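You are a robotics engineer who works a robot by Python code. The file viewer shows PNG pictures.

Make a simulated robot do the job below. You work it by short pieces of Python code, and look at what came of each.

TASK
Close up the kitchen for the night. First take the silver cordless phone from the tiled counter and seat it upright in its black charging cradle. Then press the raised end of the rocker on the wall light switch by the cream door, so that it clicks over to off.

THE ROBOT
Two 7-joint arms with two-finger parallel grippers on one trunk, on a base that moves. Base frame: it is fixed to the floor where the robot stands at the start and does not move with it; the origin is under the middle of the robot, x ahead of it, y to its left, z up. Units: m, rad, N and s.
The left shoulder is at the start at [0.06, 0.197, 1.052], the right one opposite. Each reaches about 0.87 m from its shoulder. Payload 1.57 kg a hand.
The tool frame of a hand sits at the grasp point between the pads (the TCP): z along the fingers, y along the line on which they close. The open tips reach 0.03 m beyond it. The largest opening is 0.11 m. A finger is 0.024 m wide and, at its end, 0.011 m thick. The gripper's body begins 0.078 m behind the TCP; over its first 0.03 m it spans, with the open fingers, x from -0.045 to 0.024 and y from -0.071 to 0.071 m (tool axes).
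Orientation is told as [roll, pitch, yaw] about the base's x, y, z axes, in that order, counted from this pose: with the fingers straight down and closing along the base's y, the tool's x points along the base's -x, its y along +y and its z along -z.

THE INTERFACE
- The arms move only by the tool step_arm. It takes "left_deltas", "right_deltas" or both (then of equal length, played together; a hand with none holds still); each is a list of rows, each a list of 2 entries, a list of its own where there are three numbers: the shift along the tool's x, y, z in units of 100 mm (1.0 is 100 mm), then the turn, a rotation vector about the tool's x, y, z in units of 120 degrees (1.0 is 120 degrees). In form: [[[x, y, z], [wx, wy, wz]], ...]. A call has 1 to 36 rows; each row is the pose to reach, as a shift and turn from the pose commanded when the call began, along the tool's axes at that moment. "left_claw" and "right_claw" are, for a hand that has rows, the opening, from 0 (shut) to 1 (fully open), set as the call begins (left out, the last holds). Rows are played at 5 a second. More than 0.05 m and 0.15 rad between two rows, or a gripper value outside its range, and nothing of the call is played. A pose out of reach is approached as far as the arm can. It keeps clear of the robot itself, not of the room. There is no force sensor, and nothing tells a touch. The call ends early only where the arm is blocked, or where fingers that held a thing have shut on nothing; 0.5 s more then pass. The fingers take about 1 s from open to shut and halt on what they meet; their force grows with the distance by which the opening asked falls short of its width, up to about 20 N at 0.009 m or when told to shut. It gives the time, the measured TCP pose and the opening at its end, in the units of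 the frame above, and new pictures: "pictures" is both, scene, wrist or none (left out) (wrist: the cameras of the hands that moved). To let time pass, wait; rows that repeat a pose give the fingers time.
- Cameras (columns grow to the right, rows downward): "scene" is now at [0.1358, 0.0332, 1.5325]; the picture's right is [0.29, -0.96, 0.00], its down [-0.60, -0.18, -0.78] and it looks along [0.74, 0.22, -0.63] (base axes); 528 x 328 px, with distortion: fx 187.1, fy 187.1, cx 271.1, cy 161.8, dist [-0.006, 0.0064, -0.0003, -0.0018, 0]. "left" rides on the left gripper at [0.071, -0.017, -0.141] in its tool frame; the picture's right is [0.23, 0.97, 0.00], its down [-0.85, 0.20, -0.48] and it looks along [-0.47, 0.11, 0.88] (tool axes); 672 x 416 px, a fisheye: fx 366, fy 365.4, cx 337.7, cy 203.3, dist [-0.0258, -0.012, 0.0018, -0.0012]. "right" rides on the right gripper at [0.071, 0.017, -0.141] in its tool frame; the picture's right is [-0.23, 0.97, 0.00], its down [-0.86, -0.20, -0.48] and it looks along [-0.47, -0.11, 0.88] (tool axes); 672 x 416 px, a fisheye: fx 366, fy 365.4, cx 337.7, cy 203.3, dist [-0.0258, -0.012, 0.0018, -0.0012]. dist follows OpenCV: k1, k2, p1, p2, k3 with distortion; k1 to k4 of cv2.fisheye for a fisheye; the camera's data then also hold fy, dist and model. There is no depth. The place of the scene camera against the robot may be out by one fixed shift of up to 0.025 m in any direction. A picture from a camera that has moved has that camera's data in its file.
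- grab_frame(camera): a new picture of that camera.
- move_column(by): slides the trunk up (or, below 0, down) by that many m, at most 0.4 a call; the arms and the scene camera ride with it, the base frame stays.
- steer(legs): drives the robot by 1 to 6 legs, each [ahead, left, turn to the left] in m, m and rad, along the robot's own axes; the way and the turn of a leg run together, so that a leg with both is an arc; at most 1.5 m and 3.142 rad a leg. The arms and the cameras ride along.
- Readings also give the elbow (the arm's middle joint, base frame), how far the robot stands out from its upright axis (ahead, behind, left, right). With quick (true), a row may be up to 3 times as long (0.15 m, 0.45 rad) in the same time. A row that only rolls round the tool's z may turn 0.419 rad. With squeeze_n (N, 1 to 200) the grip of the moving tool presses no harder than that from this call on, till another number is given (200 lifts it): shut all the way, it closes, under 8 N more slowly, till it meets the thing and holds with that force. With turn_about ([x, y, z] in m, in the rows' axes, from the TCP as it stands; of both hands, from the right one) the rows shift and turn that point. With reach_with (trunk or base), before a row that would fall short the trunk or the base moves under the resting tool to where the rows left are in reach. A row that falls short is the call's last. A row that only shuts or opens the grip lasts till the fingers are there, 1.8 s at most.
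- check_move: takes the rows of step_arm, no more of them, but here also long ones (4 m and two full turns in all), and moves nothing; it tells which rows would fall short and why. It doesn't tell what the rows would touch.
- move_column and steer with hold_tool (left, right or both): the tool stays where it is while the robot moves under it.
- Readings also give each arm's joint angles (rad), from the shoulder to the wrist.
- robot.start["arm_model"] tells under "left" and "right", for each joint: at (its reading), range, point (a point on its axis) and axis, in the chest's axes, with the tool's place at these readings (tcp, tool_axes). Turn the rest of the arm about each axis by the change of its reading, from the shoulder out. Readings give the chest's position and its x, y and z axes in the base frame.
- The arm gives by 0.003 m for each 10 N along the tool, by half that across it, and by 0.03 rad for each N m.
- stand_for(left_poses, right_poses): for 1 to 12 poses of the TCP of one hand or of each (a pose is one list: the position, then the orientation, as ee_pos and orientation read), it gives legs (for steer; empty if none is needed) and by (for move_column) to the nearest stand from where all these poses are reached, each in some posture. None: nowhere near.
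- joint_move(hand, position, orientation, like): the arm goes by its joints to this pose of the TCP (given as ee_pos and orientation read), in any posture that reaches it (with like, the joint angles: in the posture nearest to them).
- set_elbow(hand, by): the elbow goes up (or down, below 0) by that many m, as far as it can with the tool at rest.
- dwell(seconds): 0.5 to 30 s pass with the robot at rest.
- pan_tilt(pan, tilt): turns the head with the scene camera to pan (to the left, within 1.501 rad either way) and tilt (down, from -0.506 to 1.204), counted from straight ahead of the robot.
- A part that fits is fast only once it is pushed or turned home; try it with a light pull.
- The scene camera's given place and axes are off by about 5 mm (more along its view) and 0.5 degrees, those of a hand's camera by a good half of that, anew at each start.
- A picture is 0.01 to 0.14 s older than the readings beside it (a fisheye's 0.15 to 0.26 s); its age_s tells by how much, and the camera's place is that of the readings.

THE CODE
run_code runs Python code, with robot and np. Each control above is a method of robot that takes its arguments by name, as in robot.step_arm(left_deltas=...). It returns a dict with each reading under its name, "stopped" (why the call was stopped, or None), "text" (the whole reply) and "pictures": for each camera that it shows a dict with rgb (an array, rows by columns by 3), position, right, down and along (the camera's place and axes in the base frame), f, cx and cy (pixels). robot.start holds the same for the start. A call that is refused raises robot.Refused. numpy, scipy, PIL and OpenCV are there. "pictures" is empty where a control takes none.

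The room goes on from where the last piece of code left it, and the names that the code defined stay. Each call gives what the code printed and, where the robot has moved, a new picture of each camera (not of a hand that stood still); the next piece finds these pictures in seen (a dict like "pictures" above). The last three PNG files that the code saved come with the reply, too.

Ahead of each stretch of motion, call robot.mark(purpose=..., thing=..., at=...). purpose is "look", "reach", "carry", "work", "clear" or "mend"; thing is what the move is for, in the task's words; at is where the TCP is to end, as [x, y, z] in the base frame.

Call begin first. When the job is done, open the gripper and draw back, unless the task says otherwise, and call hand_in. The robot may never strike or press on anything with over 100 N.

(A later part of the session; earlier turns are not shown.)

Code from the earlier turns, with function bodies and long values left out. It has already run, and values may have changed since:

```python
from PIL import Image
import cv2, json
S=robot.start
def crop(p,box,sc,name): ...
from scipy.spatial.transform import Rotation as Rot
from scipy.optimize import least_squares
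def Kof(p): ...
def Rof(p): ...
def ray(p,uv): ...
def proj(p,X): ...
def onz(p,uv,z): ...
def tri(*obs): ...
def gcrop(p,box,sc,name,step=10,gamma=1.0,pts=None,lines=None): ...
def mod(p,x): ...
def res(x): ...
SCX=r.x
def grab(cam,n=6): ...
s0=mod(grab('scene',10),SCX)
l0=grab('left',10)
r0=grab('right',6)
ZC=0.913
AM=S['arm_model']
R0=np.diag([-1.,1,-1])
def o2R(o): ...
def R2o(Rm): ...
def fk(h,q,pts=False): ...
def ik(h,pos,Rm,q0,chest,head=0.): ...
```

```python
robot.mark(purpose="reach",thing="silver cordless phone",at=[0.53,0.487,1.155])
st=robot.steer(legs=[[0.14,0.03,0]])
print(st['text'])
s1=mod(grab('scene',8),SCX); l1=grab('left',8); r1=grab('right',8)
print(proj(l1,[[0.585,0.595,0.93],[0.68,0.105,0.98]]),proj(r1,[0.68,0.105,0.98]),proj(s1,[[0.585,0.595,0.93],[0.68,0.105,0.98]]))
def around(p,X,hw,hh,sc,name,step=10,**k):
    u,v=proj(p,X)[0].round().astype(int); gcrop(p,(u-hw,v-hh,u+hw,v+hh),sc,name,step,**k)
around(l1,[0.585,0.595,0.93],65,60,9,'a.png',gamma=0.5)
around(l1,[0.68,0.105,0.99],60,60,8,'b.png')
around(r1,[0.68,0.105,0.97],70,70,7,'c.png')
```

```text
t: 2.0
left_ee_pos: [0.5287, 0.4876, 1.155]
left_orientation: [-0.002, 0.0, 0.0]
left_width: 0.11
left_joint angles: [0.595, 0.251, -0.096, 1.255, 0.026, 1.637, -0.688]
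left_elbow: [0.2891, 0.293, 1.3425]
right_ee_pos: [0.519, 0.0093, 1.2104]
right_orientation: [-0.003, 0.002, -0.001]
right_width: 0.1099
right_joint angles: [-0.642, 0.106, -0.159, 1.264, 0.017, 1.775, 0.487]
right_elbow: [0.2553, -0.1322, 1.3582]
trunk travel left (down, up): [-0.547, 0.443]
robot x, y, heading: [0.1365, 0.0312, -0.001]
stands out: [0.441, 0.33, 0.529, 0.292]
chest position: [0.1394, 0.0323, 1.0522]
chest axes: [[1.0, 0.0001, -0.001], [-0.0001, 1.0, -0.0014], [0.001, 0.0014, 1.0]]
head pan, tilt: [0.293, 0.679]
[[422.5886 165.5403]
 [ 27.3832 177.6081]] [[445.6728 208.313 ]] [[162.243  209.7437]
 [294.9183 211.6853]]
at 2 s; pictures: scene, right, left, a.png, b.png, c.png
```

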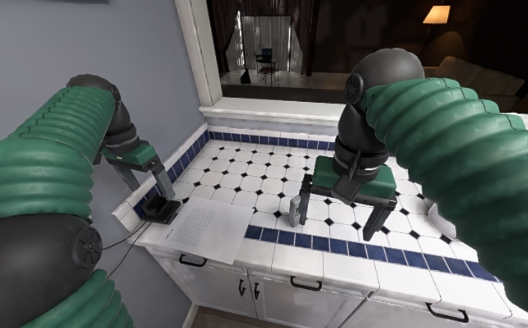

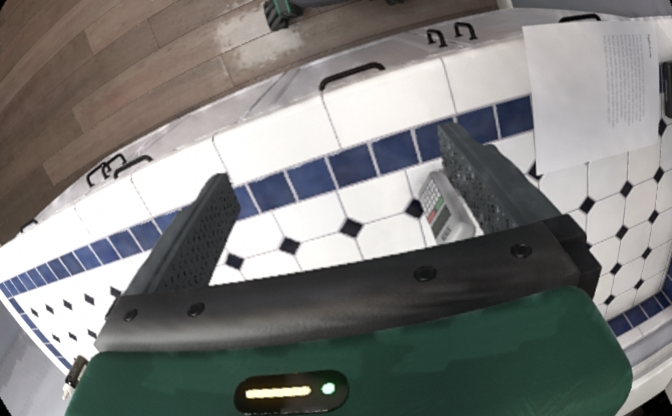

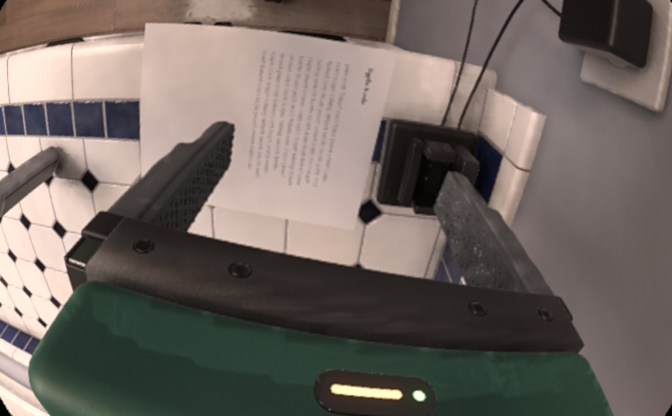

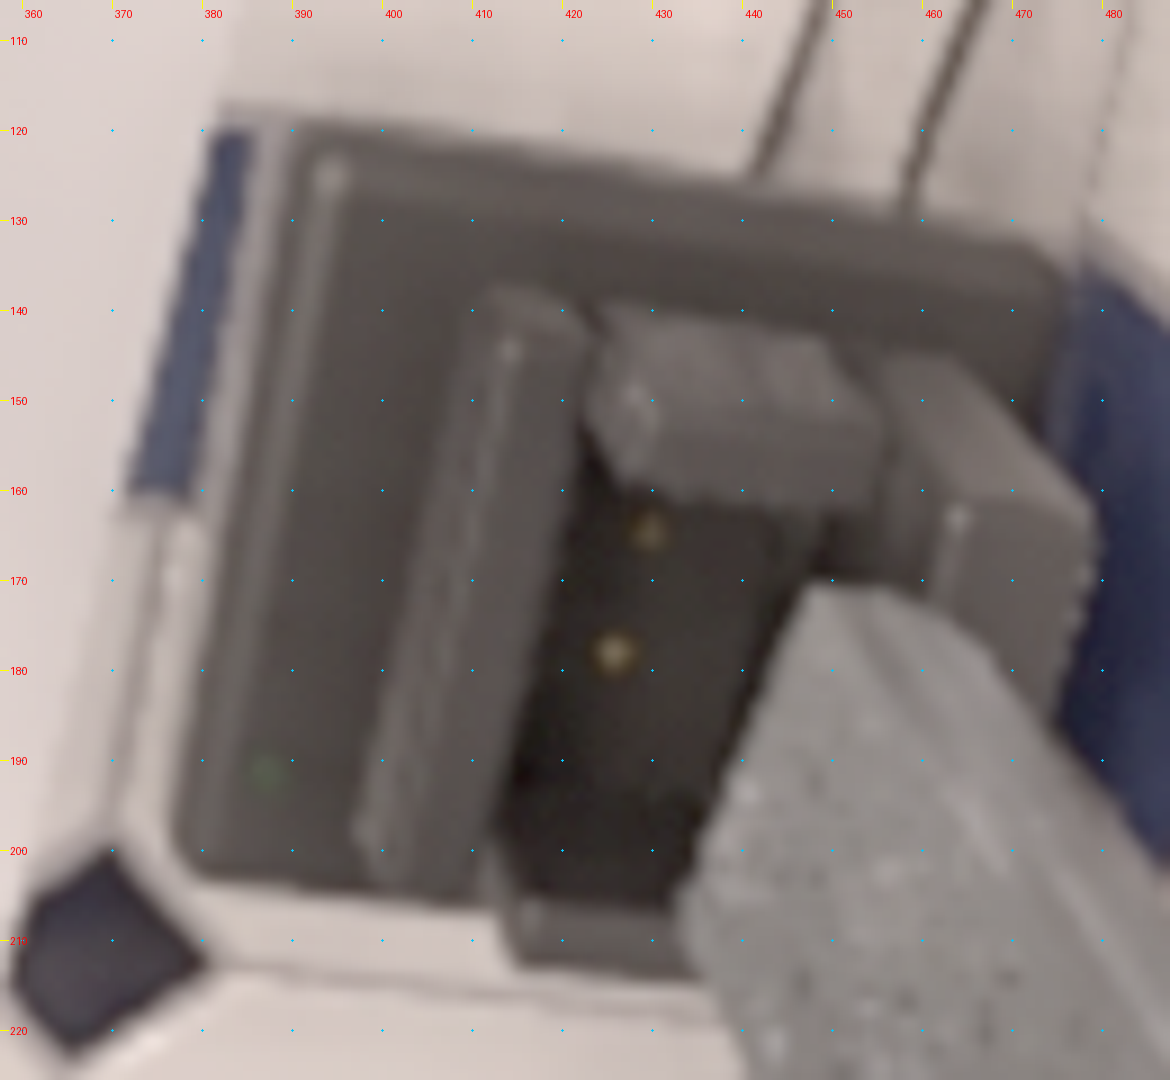

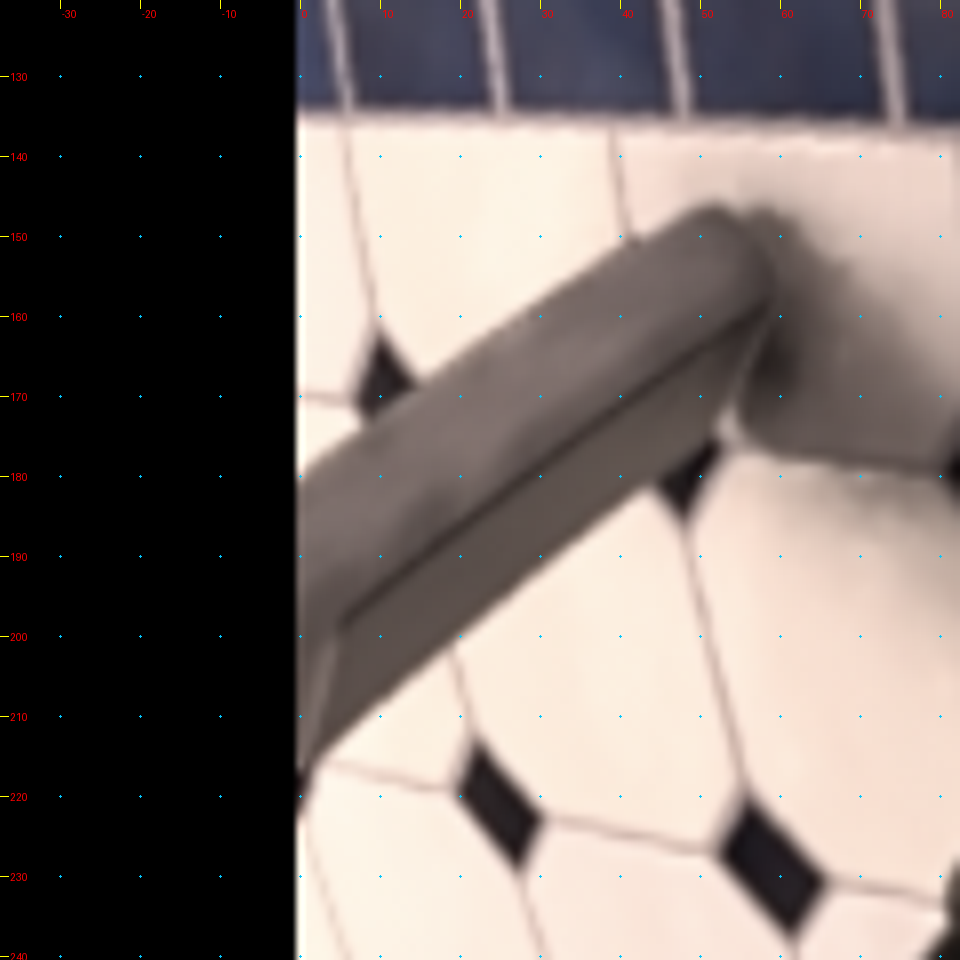

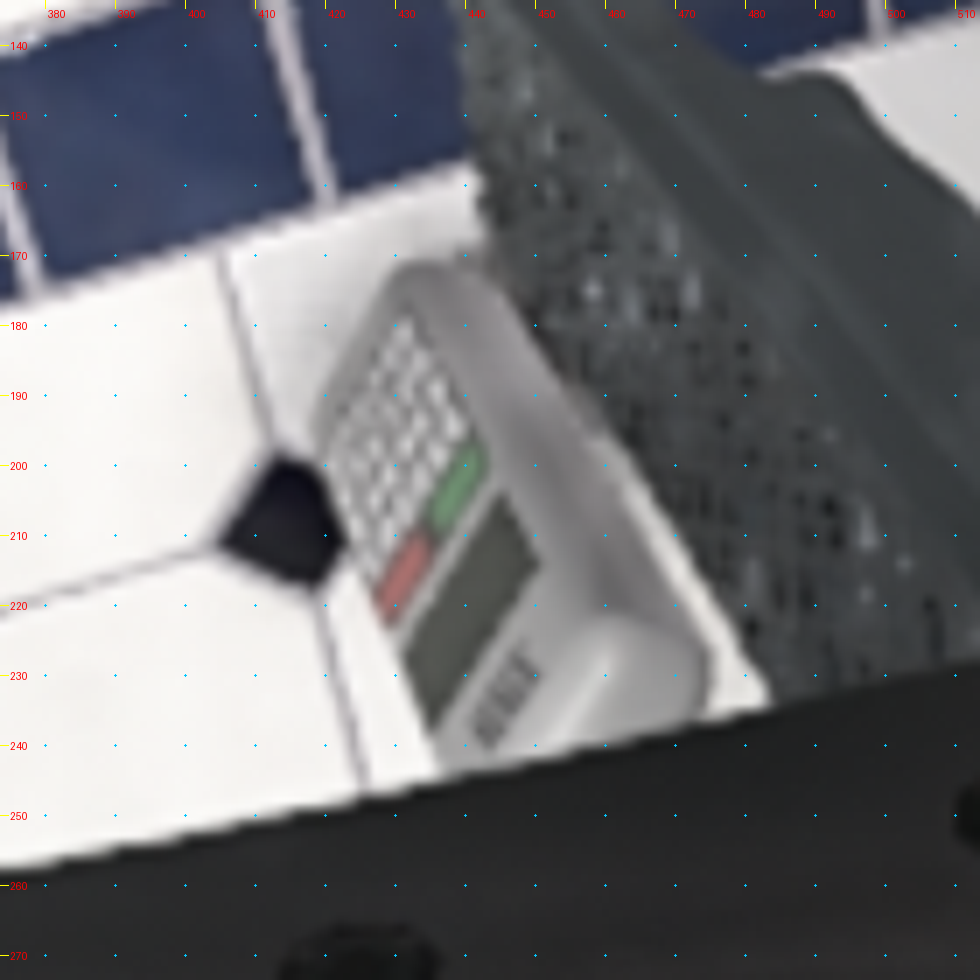

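```python
print('base corner',tri((l0,(384,240)),(l1,(394.3,125))))
print('lip corner',tri((l0,(400.3,259)),(l1,(414.2,144))))
print('side corner',tri((l0,(412.3,268.5)),(l1,(428,149.3))))
print('blue near',tri((l0,(373.5,231.5)),(l1,(381,120))))
print('blue far',tri((l0,(365,261.7)),(l1,(371.5,160))))
for z in(0.92,0.93,0.935): print('pins',onz(l1,(429.8,164.7),z),onz(l1,(425.8,178),z))
def topview(p,z,c,half,res,yaw=0,gamma=1.):
    n=int(2*half/res); g=(np.arange(n)+.5)*res-half
    V,U=np.meshgrid(-g,-g) # rows: -U (ahead up), cols: -V (left is left)
    cs,sn=np.cos(yaw),np.sin(yaw)
    X=np.c_[c[0]+cs*U.ravel()-sn*V.ravel(),c[1]+sn*U.ravel()+cs*V.ravel(),np.full(n*n,z)]
    uv=proj(p,X).reshape(n,n,2).astype(np.float32)
    im=cv2.remap(p['rgb'],uv[...,0],uv[...,1],cv2.INTER_CUBIC)
    im=(255*(im/255.)**gamma).astype(np.uint8)
    k=0.01 if half<0.12 else 0.05
    for a in np.arange(-int(half/k),int(half/k)+1)*k:
        for b in np.arange(-int(half/k),int(half/k)+1)*k:
            cv2.circle(im,(int((half-b)/res),int((half-a)/res)),3 if a==0 and b==0 else 1,(0,200,255) if a or b else (255,0,0),-1)
    return im
Image.fromarray(np.vstack([np.hstack([topview(p,ZC,(0.68,0.105),0.1,0.0005) for p in ps]) for ps in[(s0,l0,r0),(s1,l1,r1)]])).save('a.png')
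around(s1,[0.585,0.595,0.93],28,24,18,'b.png',5,gamma=0.5)
around(s1,[0.68,0.105,0.99],22,26,18,'c.png',5)
```

```text
base corner (array([0.5484, 0.5508, 0.9304]), array([0.0005, 0.0005]))
lip corner (array([0.5573, 0.5715, 0.9514]), array([0.0003, 0.0003]))
side corner (array([0.5528, 0.5808, 0.9726]), array([0.0004, 0.0004]))
blue near (array([0.5512, 0.5396, 0.911 ]), array([0.0001, 0.0001]))
blue far (array([0.5986, 0.5415, 0.9125]), array([0.0001, 0.0001]))
pins [0.5854 0.6062 0.92  ] [0.6023 0.6071 0.92  ]
pins [0.582  0.6026 0.93  ] [0.5984 0.6034 0.93  ]
pins [0.5803 0.6008 0.935 ] [0.5965 0.6016 0.935 ]
at 2 s; pictures: a.png, b.png, c.png
```

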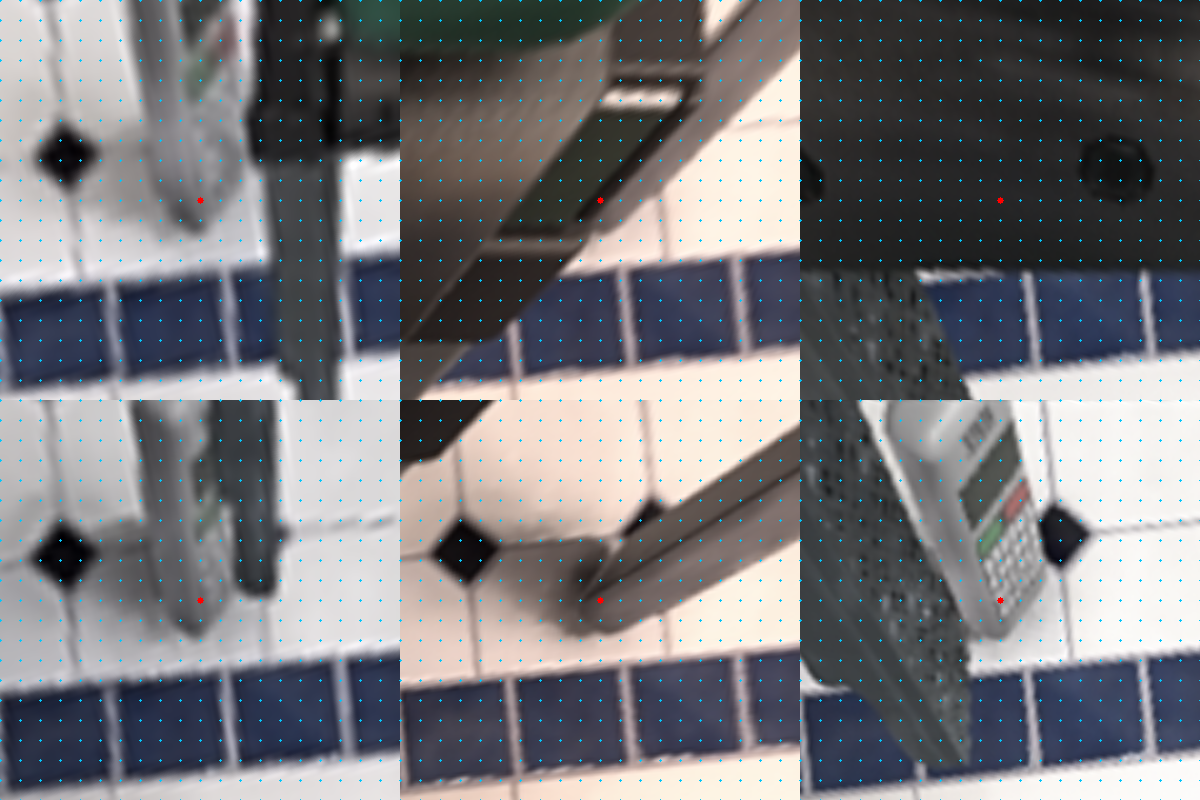

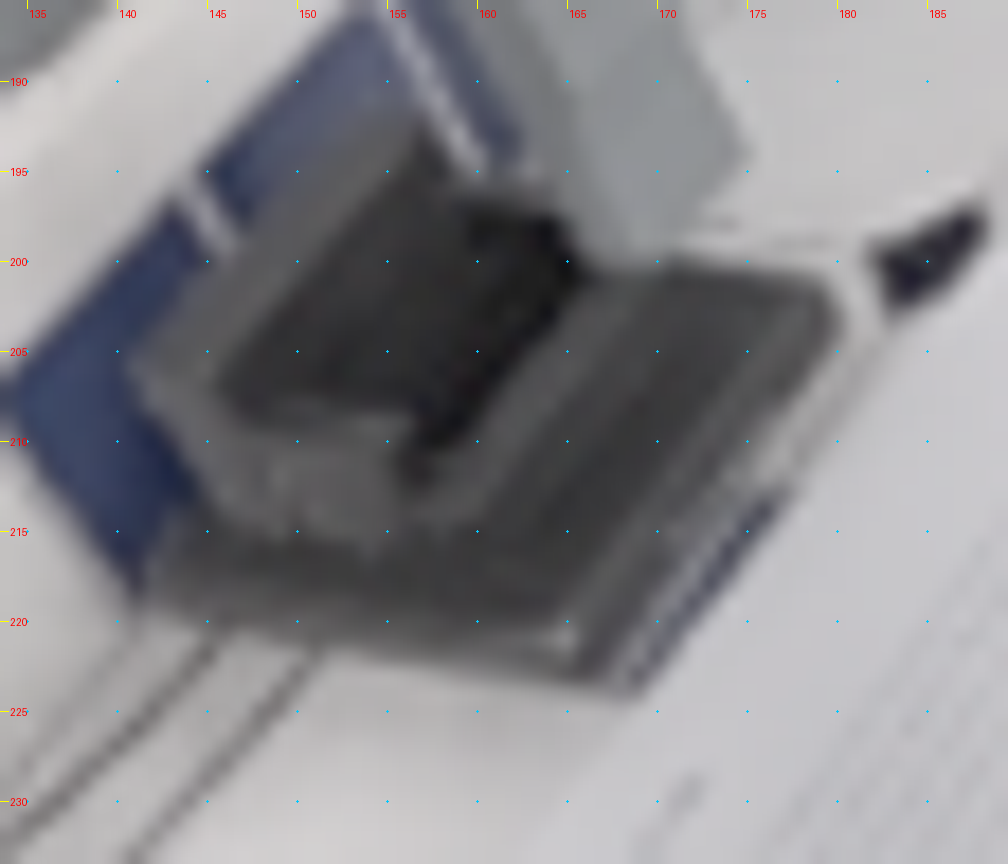

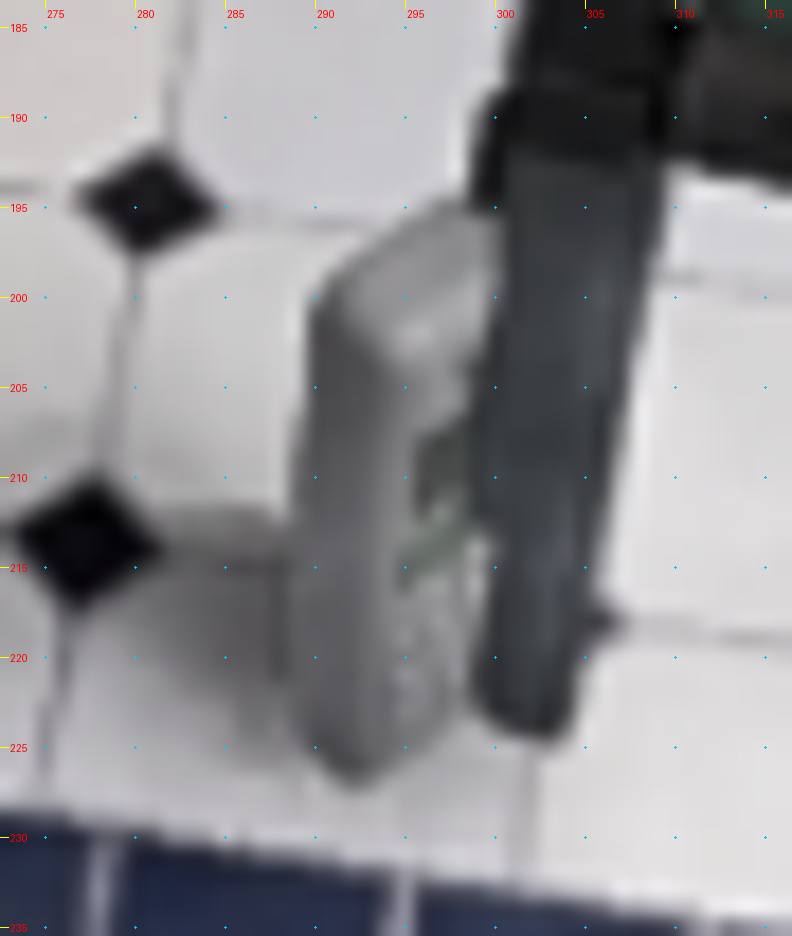

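```python
for a,b,z in[((445.3,204),(431,228),1.005),((451,214),(435.3,238),1.03),((441,196),(426.5,218.5),0.985)]:
    A,B=onz(r1,a,z),onz(r1,b,z); d=B-A; print(A,B,np.degrees(np.arctan2(d[1],d[0])),np.linalg.norm(d))
A,B=onz(l1,(5,198.5),1.02),onz(l1,(1,216),1.02); d=B-A; print(A,B,np.degrees(np.arctan2(d[1],d[0])))
def rbox(c,Rm,size,rad,n=400):
    rng=np.random.default_rng(0); d=rng.normal(size=(n*4,3)); d/=np.linalg.norm(d,axis=1)[:,None]
    return (np.sign(d)*(np.array(size)/2-rad)+d*rad)@Rm.T+c
def hull(p,X):
    h=cv2.convexHull(proj(p,X).astype(np.float32))[:,0]; return np.vstack([h,h[:1]])
Rz=lambda a:Rot.from_euler('z',a).as_matrix()
def multi(items,name,cols=3):
    ims=[]
    for p,X,hw,hh,s,kw in items:
        around(p,X,hw,hh,s,'/tmp/t.jpg',**kw); ims.append(Image.open('/tmp/t.jpg').copy())
    w=max(i.width for i in ims);h=max(i.height for i in ims)
    o=Image.new('RGB',(w*min(cols,len(ims)),h*((len(ims)-1)//cols+1)))
    for k,i in enumerate(ims): o.paste(i,(k%cols*w,k//cols*h))
    o.save(name)
pc=np.array([0.683,0.103,0.912+0.073]); pyaw=np.radians(-41)
X=rbox(pc,Rz(pyaw),[0.048,0.026,0.146],0.009)
multi([(p,pc,hw,hw,s,dict(lines=[hull(p,X)])) for p,hw,s in[(s0,25,10),(s1,25,10),(l0,50,5),(l1,50,5),(r1,50,5)]],'a.png')
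```

```text
[0.6588 0.0998 1.005 ] [0.6865 0.0804 1.005 ] -35.00108020731735 0.033820454198251554
[0.6571 0.0998 1.03  ] [0.6834 0.0801 1.03  ] -36.75645458539334 0.032853059350924446
[0.6591 0.0998 0.985 ] [0.6854 0.0794 0.985 ] -37.840848945960886 0.03332239158104438
[0.6934 0.0897 1.02  ] [0.7258 0.067  1.02  ] -34.93724246893391
at 2 s; pictures: a.png
```

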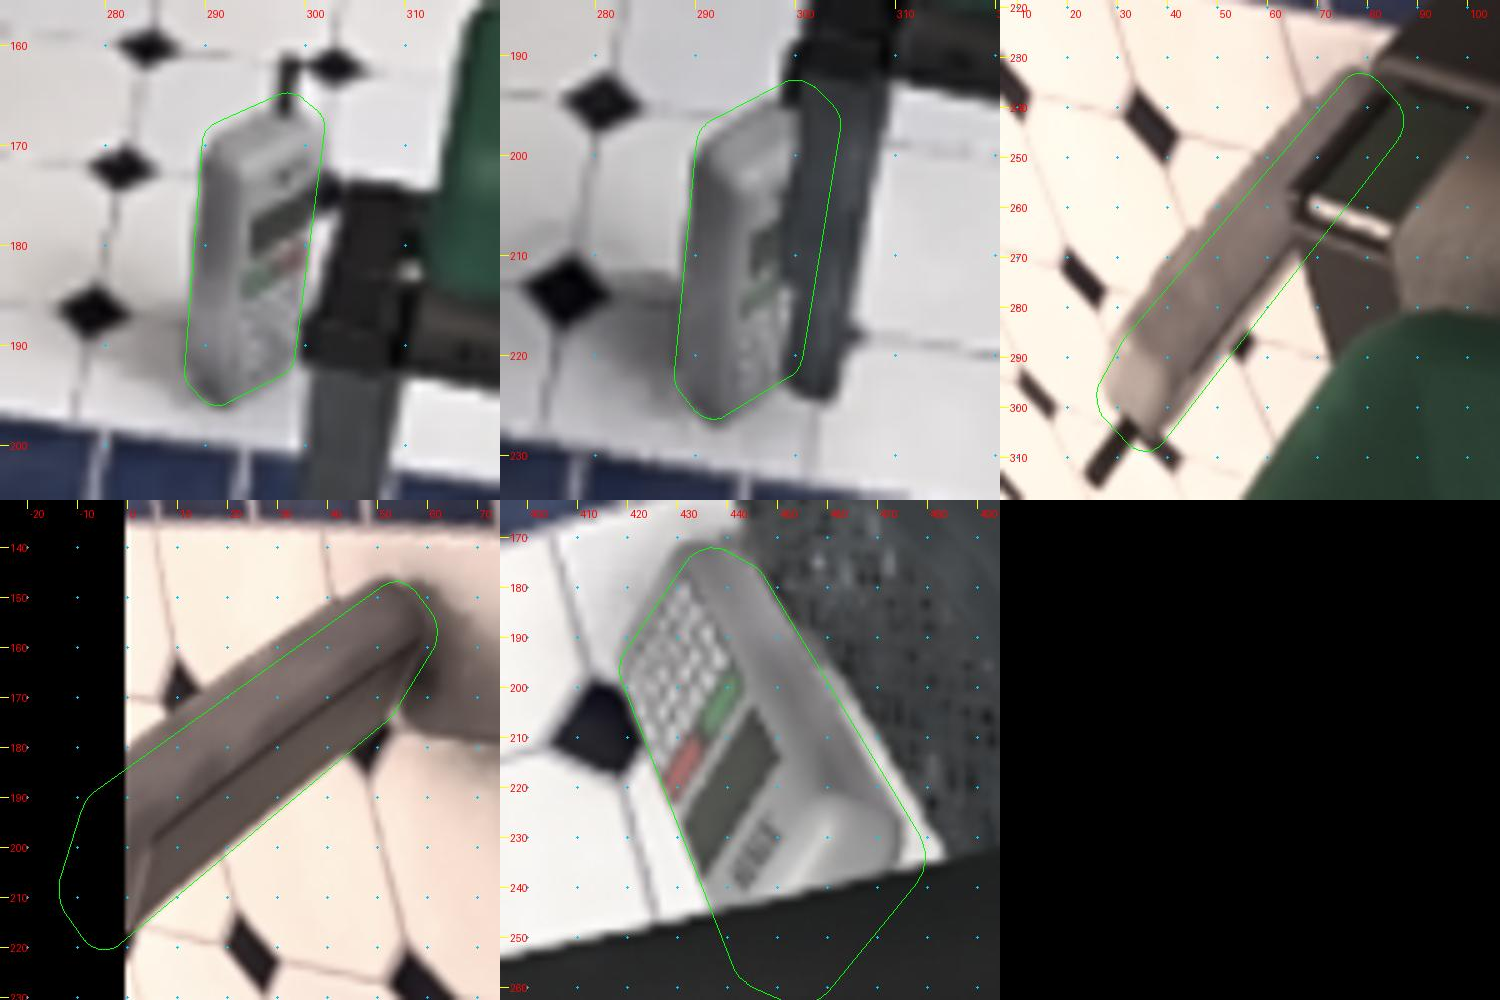

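```python
from scipy.spatial.transform import Slerp
from scipy.interpolate import PchipInterpolator
def pose(h,s=None):
    s=s or st; return np.array(s[h+'_ee_pos']),o2R(s[h+'_orientation'])
def dense(p0,R0_,wps):
    Ps=np.array([p0]+[w[0] for w in wps],float); Rs=Rot.from_matrix([R0_]+[w[1] for w in wps])
    seg=[max(np.linalg.norm(Ps[i+1]-Ps[i]),(Rs[i+1]*Rs[i].inv()).magnitude()/3,1e-4) for i in range(len(wps))]
    s=np.r_[0,np.cumsum(seg)]; u=np.linspace(0,s[-1],400); u[-1]=s[-1]
    P=PchipInterpolator(s,Ps)(u); RR=Slerp(s,Rs)(u)
    d=np.maximum(np.linalg.norm(np.diff(P,axis=0),axis=1),(RR[1:]*RR[:-1].inv()).magnitude()/3)
    return P,RR,np.r_[0,np.cumsum(d)]
def prof(n,a=0.25):
    t=(np.arange(1000)+.5)/1000; v=np.minimum(1,np.minimum(t,1-t)/a+0.05); c=np.r_[0,np.cumsum(v)]; c/=c[-1]
    return np.interp(np.arange(1,n+1)/n,np.linspace(0,1,1001),c)
def mkrows(h,wps,n):
    p0,Rm=pose(h); P,RR,s=dense(p0,Rm,wps); rows=[]
    for f in prof(n):
        i=min(np.searchsorted(s,f*s[-1]-1e-12),len(s)-1)
        rows.append([(Rm.T@(P[i]-p0)/0.1).tolist(),(Rot.from_matrix(Rm.T@RR[i].as_matrix()).as_rotvec()/np.radians(120)).tolist()])
    return rows
def go(left=None,right=None,step=0.04,check=False,nmin=3,**kw):
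    global st
    hs={h:w for h,w in(('left',left),('right',right)) if w}
    n=max(nmin,int(np.ceil(max(dense(*pose(h),w)[2][-1] for h,w in hs.items())/step*1.3)))
    n=min(n,36)
    a={h+'_deltas':mkrows(h,w,n) for h,w in hs.items()}
    if check: print(n,robot.check_move(**a)['text']); return
    st=robot.step_arm(**a,**kw); print('rows',n,'stopped',st['stopped'],'t',st['t'])
    for h in hs: print(h,st[h+'_ee_pos'],st[h+'_orientation'],st[h+'_width'],st[h+'_joint angles'],st[h+'_elbow'],'aim',hs[h][-1][0],R2o(hs[h][-1][1]))
TILT=np.radians(20)
Rg=o2R([0,-TILT,np.radians(53.5)]); print(Rg)
G=np.array([0.681,0.101,1.022]); pre=G-0.11*Rg[:,2]; print(pre)
rp=[(np.array([0.44,-0.25,1.17]),o2R([0,0,0]))]
go(left=[(pre,Rg)],right=rp,check=True)
```

```text
[[-0.559  -0.8039  0.2034]
 [-0.7554  0.5948  0.2749]
 [-0.342   0.     -0.9397]]
[0.6586 0.0708 1.1254]
15 every row is in reach
at 2 s; pictures: scene
```

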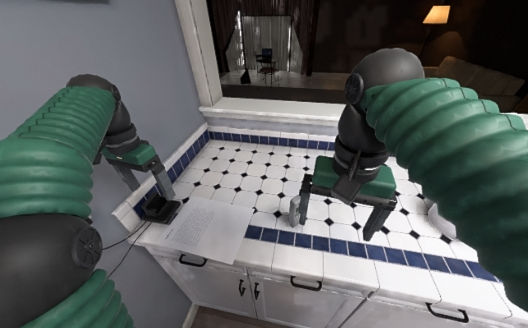

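```python
pre=G-0.115*Rg[:,2]
robot.mark(purpose="reach",thing="silver cordless phone",at=G.tolist())
go(left=[(pre,Rg)],right=rp,left_claw=0.8)
l2=grab('left',8); s2=mod(grab('scene',8),SCX)
pc=np.array([0.681,0.101,0.912+0.07]); pyaw=np.radians(-36.5)
X=rbox(pc,Rz(pyaw),[0.047,0.025,0.14],0.009)
around(l2,pc+[0,0,0.03],90,90,6,'a.png',lines=[hull(l2,X)])
around(s2,[0.585,0.595,0.94],28,24,18,'b.png',5,gamma=0.5)
```

```text
rows 15 stopped None t 6.1
left [0.6568, 0.068, 1.13] [-0.003, -0.351, 0.936] 0.088 [-0.316, 0.414, 0.291, 1.161, -0.466, 1.559, 1.518] [0.3458, 0.1715, 1.3192] aim [0.6576 0.0694 1.1301] [ 0.     -0.3491  0.9338]
right [0.4393, -0.2507, 1.1711] [-0.001, 0.002, -0.001] 0.1099 [-0.176, -0.312, -0.367, 1.789, -0.112, 1.646, -0.182] [0.1388, -0.1903, 1.3564] aim [ 0.44 -0.25  1.17] [0. 0. 0.]
at 6 s; pictures: scene, right, left, a.png, b.png
```

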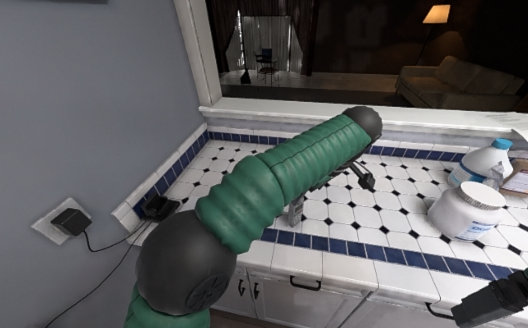

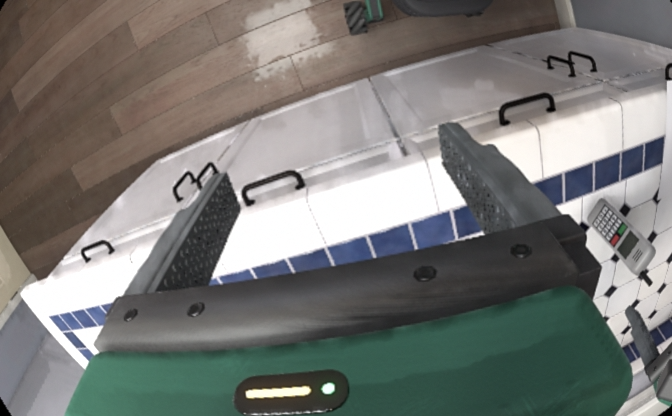

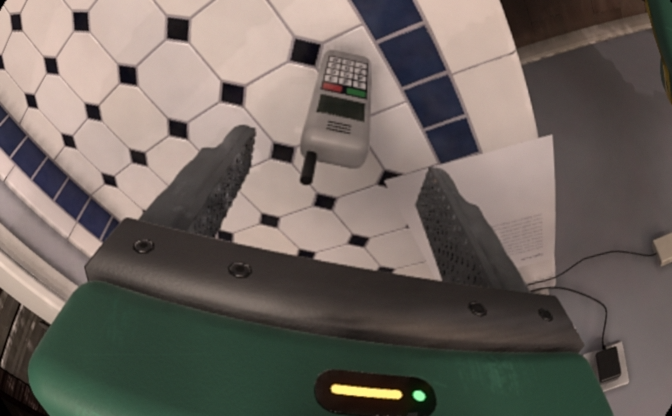

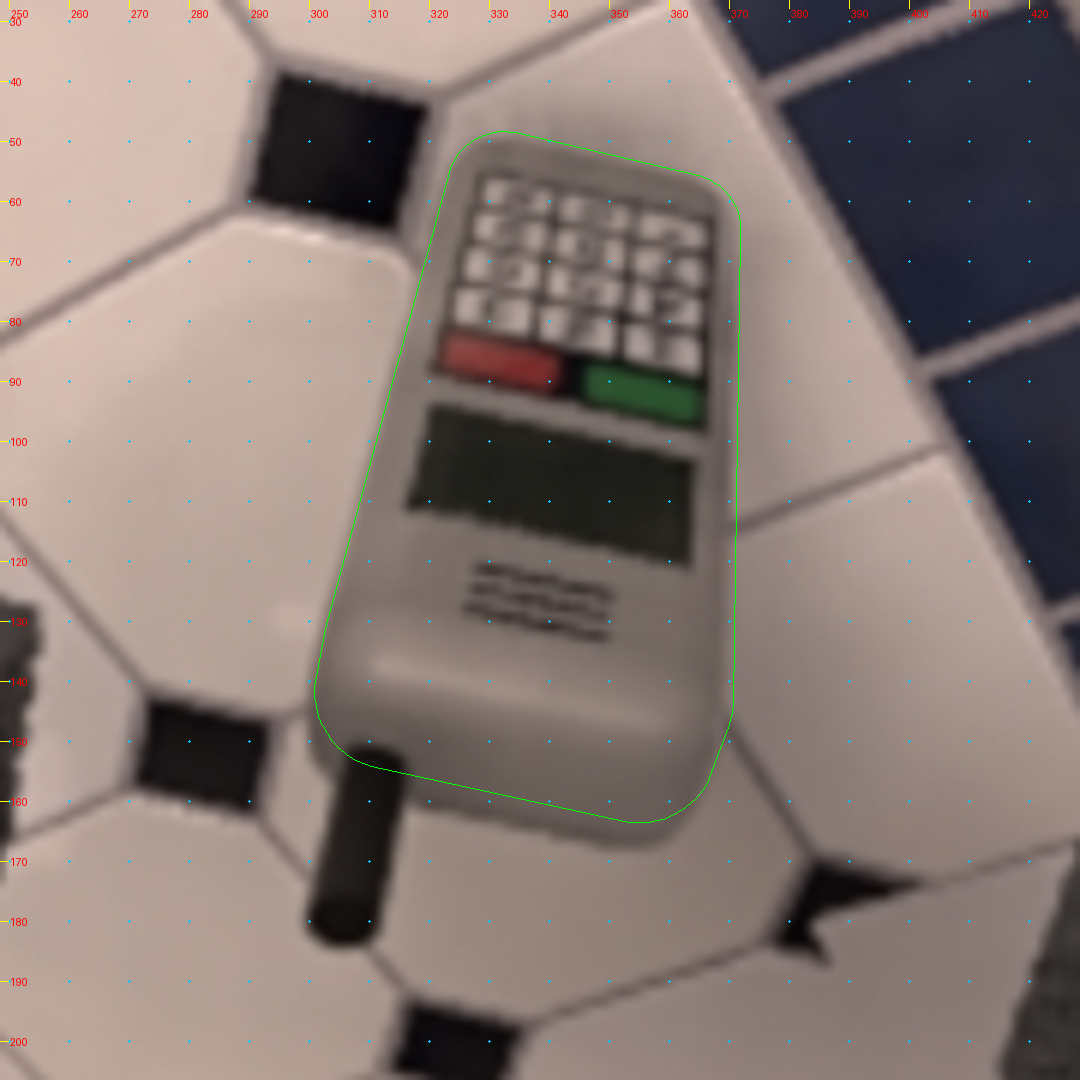

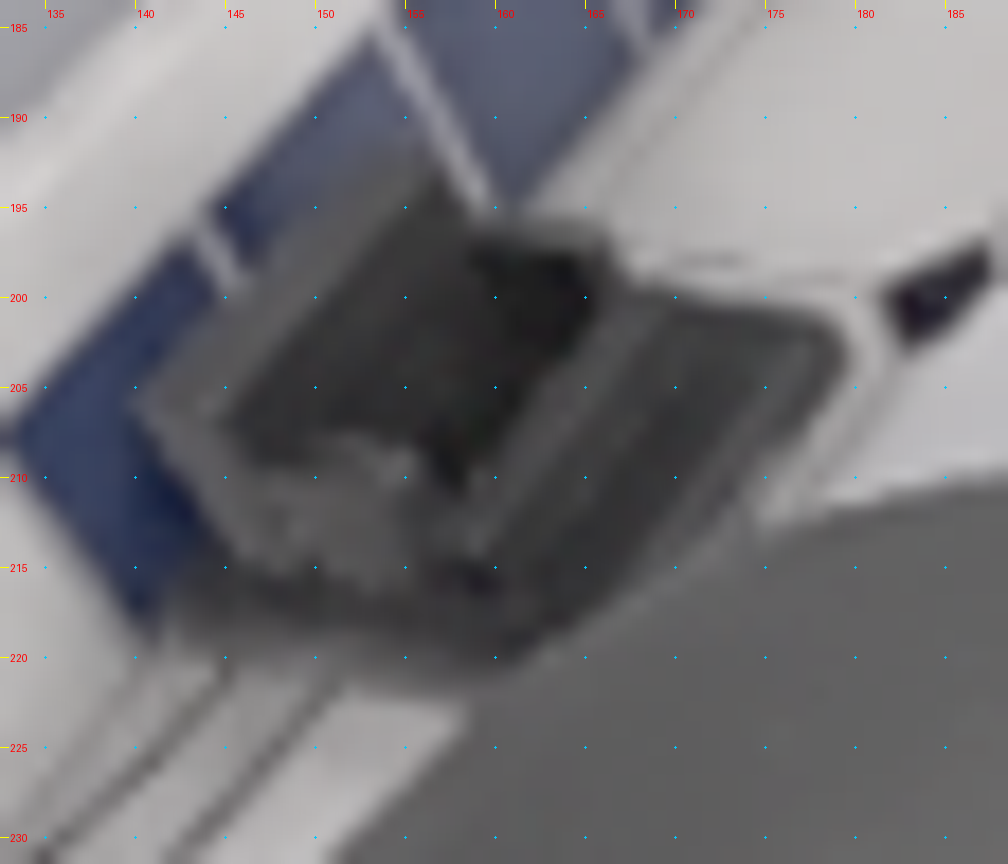

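```python
r2=grab('right',6)
scr_l=[(320.3,93.3),(364.3,103),(316,111),(363.5,121.3)]
scr_r=[(431,228),(445.3,204),(435.3,238),(451,214)]
for a,b in zip(scr_l,scr_r): print(tri((l2,a),(r1,b)))
for a,b,z in[(scr_l[1],scr_l[0],1.0),(scr_l[3],scr_l[2],1.022),((366.3,98.5),(320.5,88.5),0.99),((367.5,63),(328.5,54.5),0.93)]:
    A,B=onz(l2,a,z),onz(l2,b,z); d=B-A; print((A+B)/2,np.degrees(np.arctan2(d[1],d[0])),np.linalg.norm(d))
p,Rm=pose('left')
tips=[p+Rm@np.array([x,y,z]) for x in(-.012,.012) for y in(-.044,.044) for z in(0.03,0,-0.03)]
gcrop(l2,(180,100,500,290),4,'a.png',20,pts=proj(l2,tips),gamma=0.7)
X=rbox(pc+[0,0,0.001],Rz(pyaw),[0.047,0.026,0.142],0.009)
around(r2,pc,55,55,7,'b.png',lines=[hull(r2,X)])
print('cam in tool',Rm.T@(l2['position']-p),Rm.T@Rof(l2))
```

```text
(array([0.6882, 0.081 , 1.0031]), array([0.0004, 0.0004]))
(array([0.6608, 0.1008, 1.0027]), array([0.0007, 0.0007]))
(array([0.6887, 0.0818, 1.0246]), array([0.0012, 0.0012]))
(array([0.6609, 0.1015, 1.0256]), array([0.001, 0.001]))
[0.6758 0.0929 1.    ] -36.03338294245367 0.03421418723553833
[0.6767 0.0945 1.022 ] -35.97063628544382 0.034753752607896746
[0.6763 0.0945 0.99  ] -35.83666015234091 0.03675630328574734
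[0.6753 0.0923 0.93  ] -35.5819498013029 0.036516077204513706
cam in tool [ 0.0711 -0.0164 -0.1413] [[ 0.2256 -0.856  -0.4651]
 [ 0.9742  0.1988  0.1066]
 [ 0.0012 -0.4771  0.8788]]
at 6 s; pictures: a.png, b.png
```

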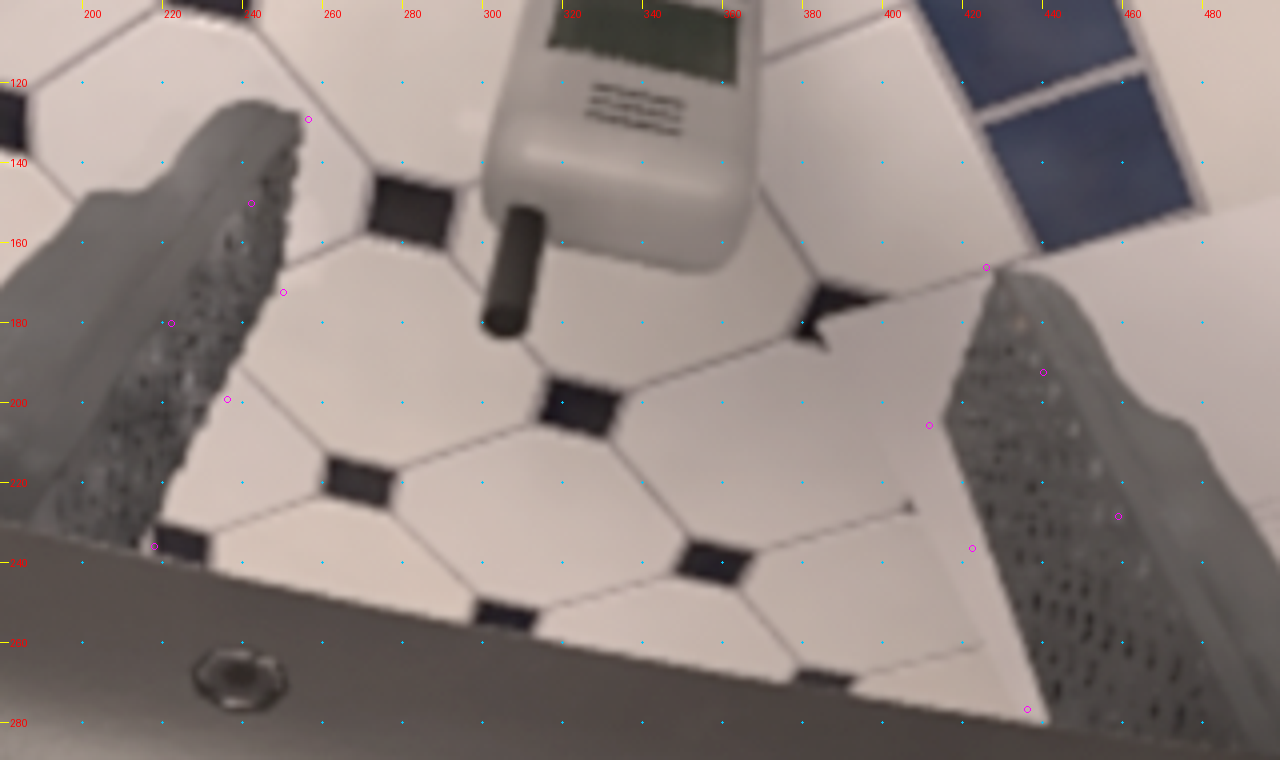

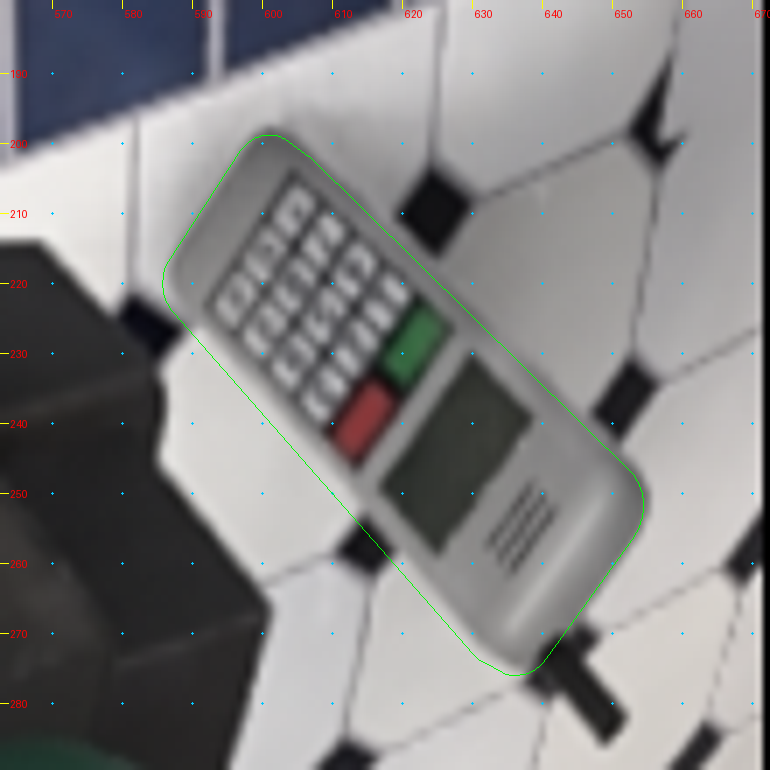

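```python
Rg=o2R([0,-TILT,np.radians(54)]); G=np.array([0.682,0.1017,1.022])
robot.mark(purpose="reach",thing="silver cordless phone",at=G.tolist())
go(left=[(G,Rg)],step=0.025,left_claw=0.62)
st=robot.step_arm(left_deltas=[[[0,0,0],[0,0,0]]],left_claw=0.0,pictures='both'); print(st['text'])
l3=grab('left',8); r3=grab('right',6); st3=st
pc=np.array([0.682,0.1017,0.912+0.071]); pyaw=np.radians(-36)
X=rbox(pc,Rz(pyaw),[0.046,0.025,0.142],0.009)
gcrop(l3,(220,0,460,300),3.5,'a.png',20,lines=[hull(l3,X)])
around(r3,pc,55,55,7,'b.png',lines=[hull(r3,X)])
```

```text
rows 7 stopped None t 8.0
left [0.6818, 0.1024, 1.0227] [0.006, -0.347, 0.942] 0.0682 [-0.248, 0.468, 0.241, 1.424, -0.478, 1.243, 1.555] [0.3605, 0.1754, 1.3115] aim [0.682  0.1017 1.022 ] [-0.     -0.3491  0.9425]
t: 9.2
left_ee_pos: [0.6818, 0.1022, 1.0237]
left_orientation: [0.003, -0.348, 0.944]
left_width: 0.0467
left_joint angles: [-0.248, 0.463, 0.239, 1.429, -0.476, 1.237, 1.557]
left_elbow: [0.3641, 0.1817, 1.315]
right_ee_pos: [0.4392, -0.2503, 1.171]
right_orientation: [-0.001, 0.002, -0.001]
right_width: 0.1099
right_joint angles: [-0.176, -0.314, -0.367, 1.791, -0.112, 1.646, -0.182]
right_elbow: [0.1388, -0.1903, 1.3564]
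left joints allow a turn about the tool's z of: [4.887, -1.571]
trunk travel left (down, up): [-0.547, 0.443]
robot x, y, heading: [0.1365, 0.0311, -0.001]
stands out: [0.586, 0.33, 0.291, 0.352]
chest position: [0.1393, 0.0296, 1.0508]
chest axes: [[1.0, 0.0001, -0.0014], [-0.0001, 1.0, 0.0007], [0.0014, -0.0007, 1.0]]
head pan, tilt: [0.293, 0.679]
at 9 s; pictures: scene, left, a.png, b.png
```

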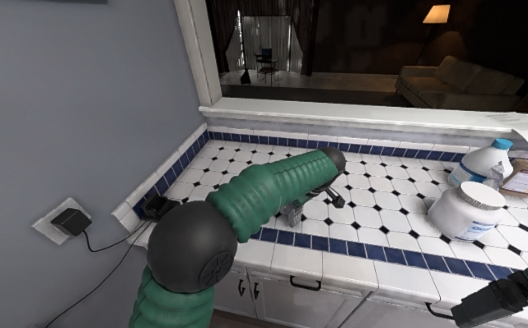

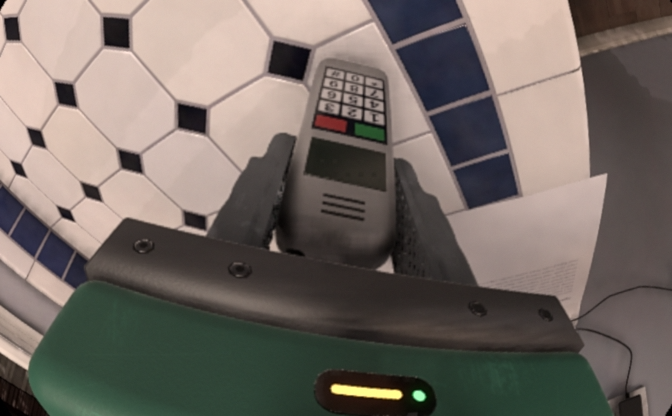

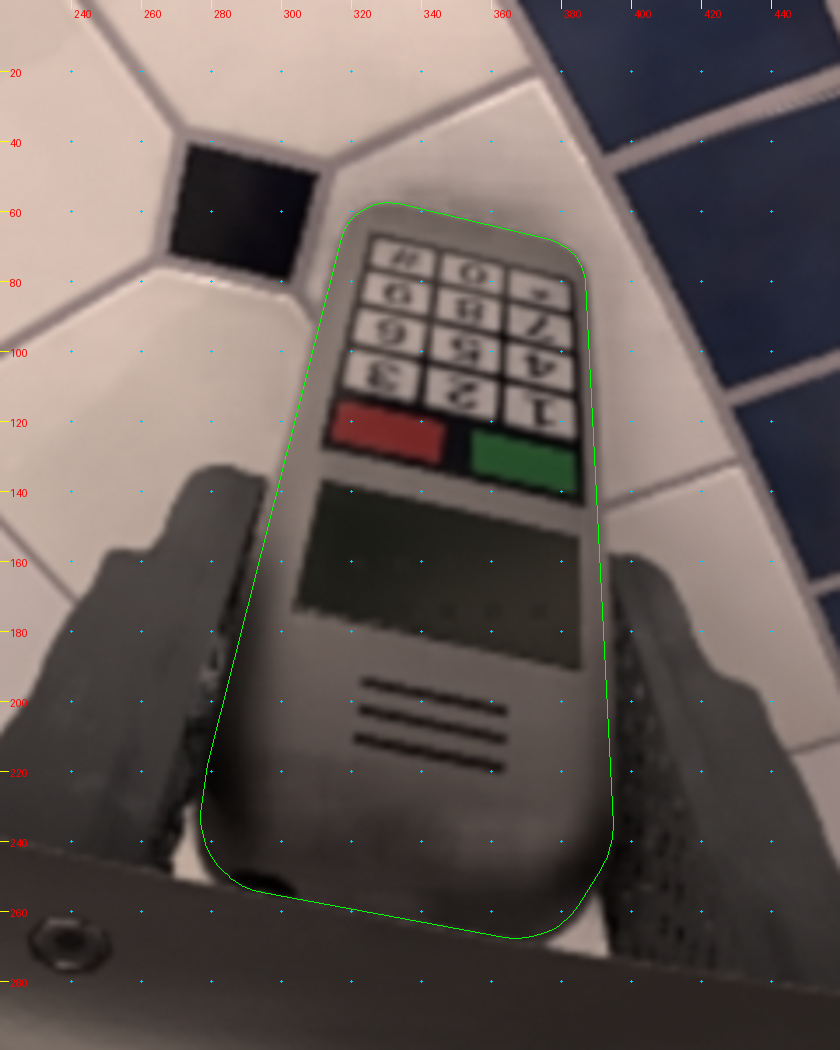

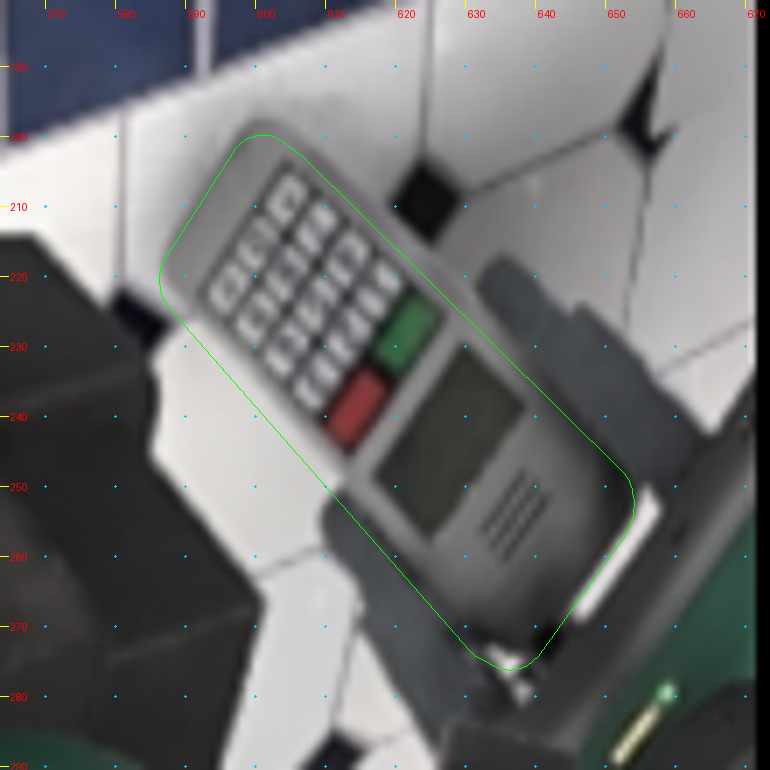

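```python
cy=np.radians(5.5)
Image.fromarray(np.vstack([np.hstack([topview(l1,z,(0.589,0.602),0.07,0.00025,cy,0.5) for z in zs]) for zs in[(0.932,0.953),(0.974,0.995)]])).save('a.png')
print('backrest corner',tri((l1,(464,163)),(s2,(144.3,206.5))))
print('far side wall front',tri((l1,(416.5,207)),(s2,(165.5,197))))
print('base corner',proj(s1,[0.5484,0.5508,0.9304]),'side',proj(s2,[0.5528,0.5808,0.9726]),'lip',proj(s2,[0.5573,0.5715,0.9514]))
p,Rm=pose('left',st3)
PH_t=Rm.T@(pc-p); PH_R=Rm.T@Rz(pyaw); print(PH_t,PH_R)
```

```text
backrest corner (array([0.5529, 0.6165, 0.9831]), array([0.0008, 0.0008]))
far side wall front (array([0.6193, 0.5919, 0.9656]), array([0.0005, 0.0005]))
base corner [[165.1153 220.5412]] side [[154.0116 210.5157]] lip [[159.4222 213.7291]]
[ 0.0141 -0.0006  0.0382] [[ 0.0014 -0.9401 -0.341 ]
 [-1.     -0.0025  0.0028]
 [-0.0035  0.341  -0.9401]]
at 9 s; pictures: a.png
```

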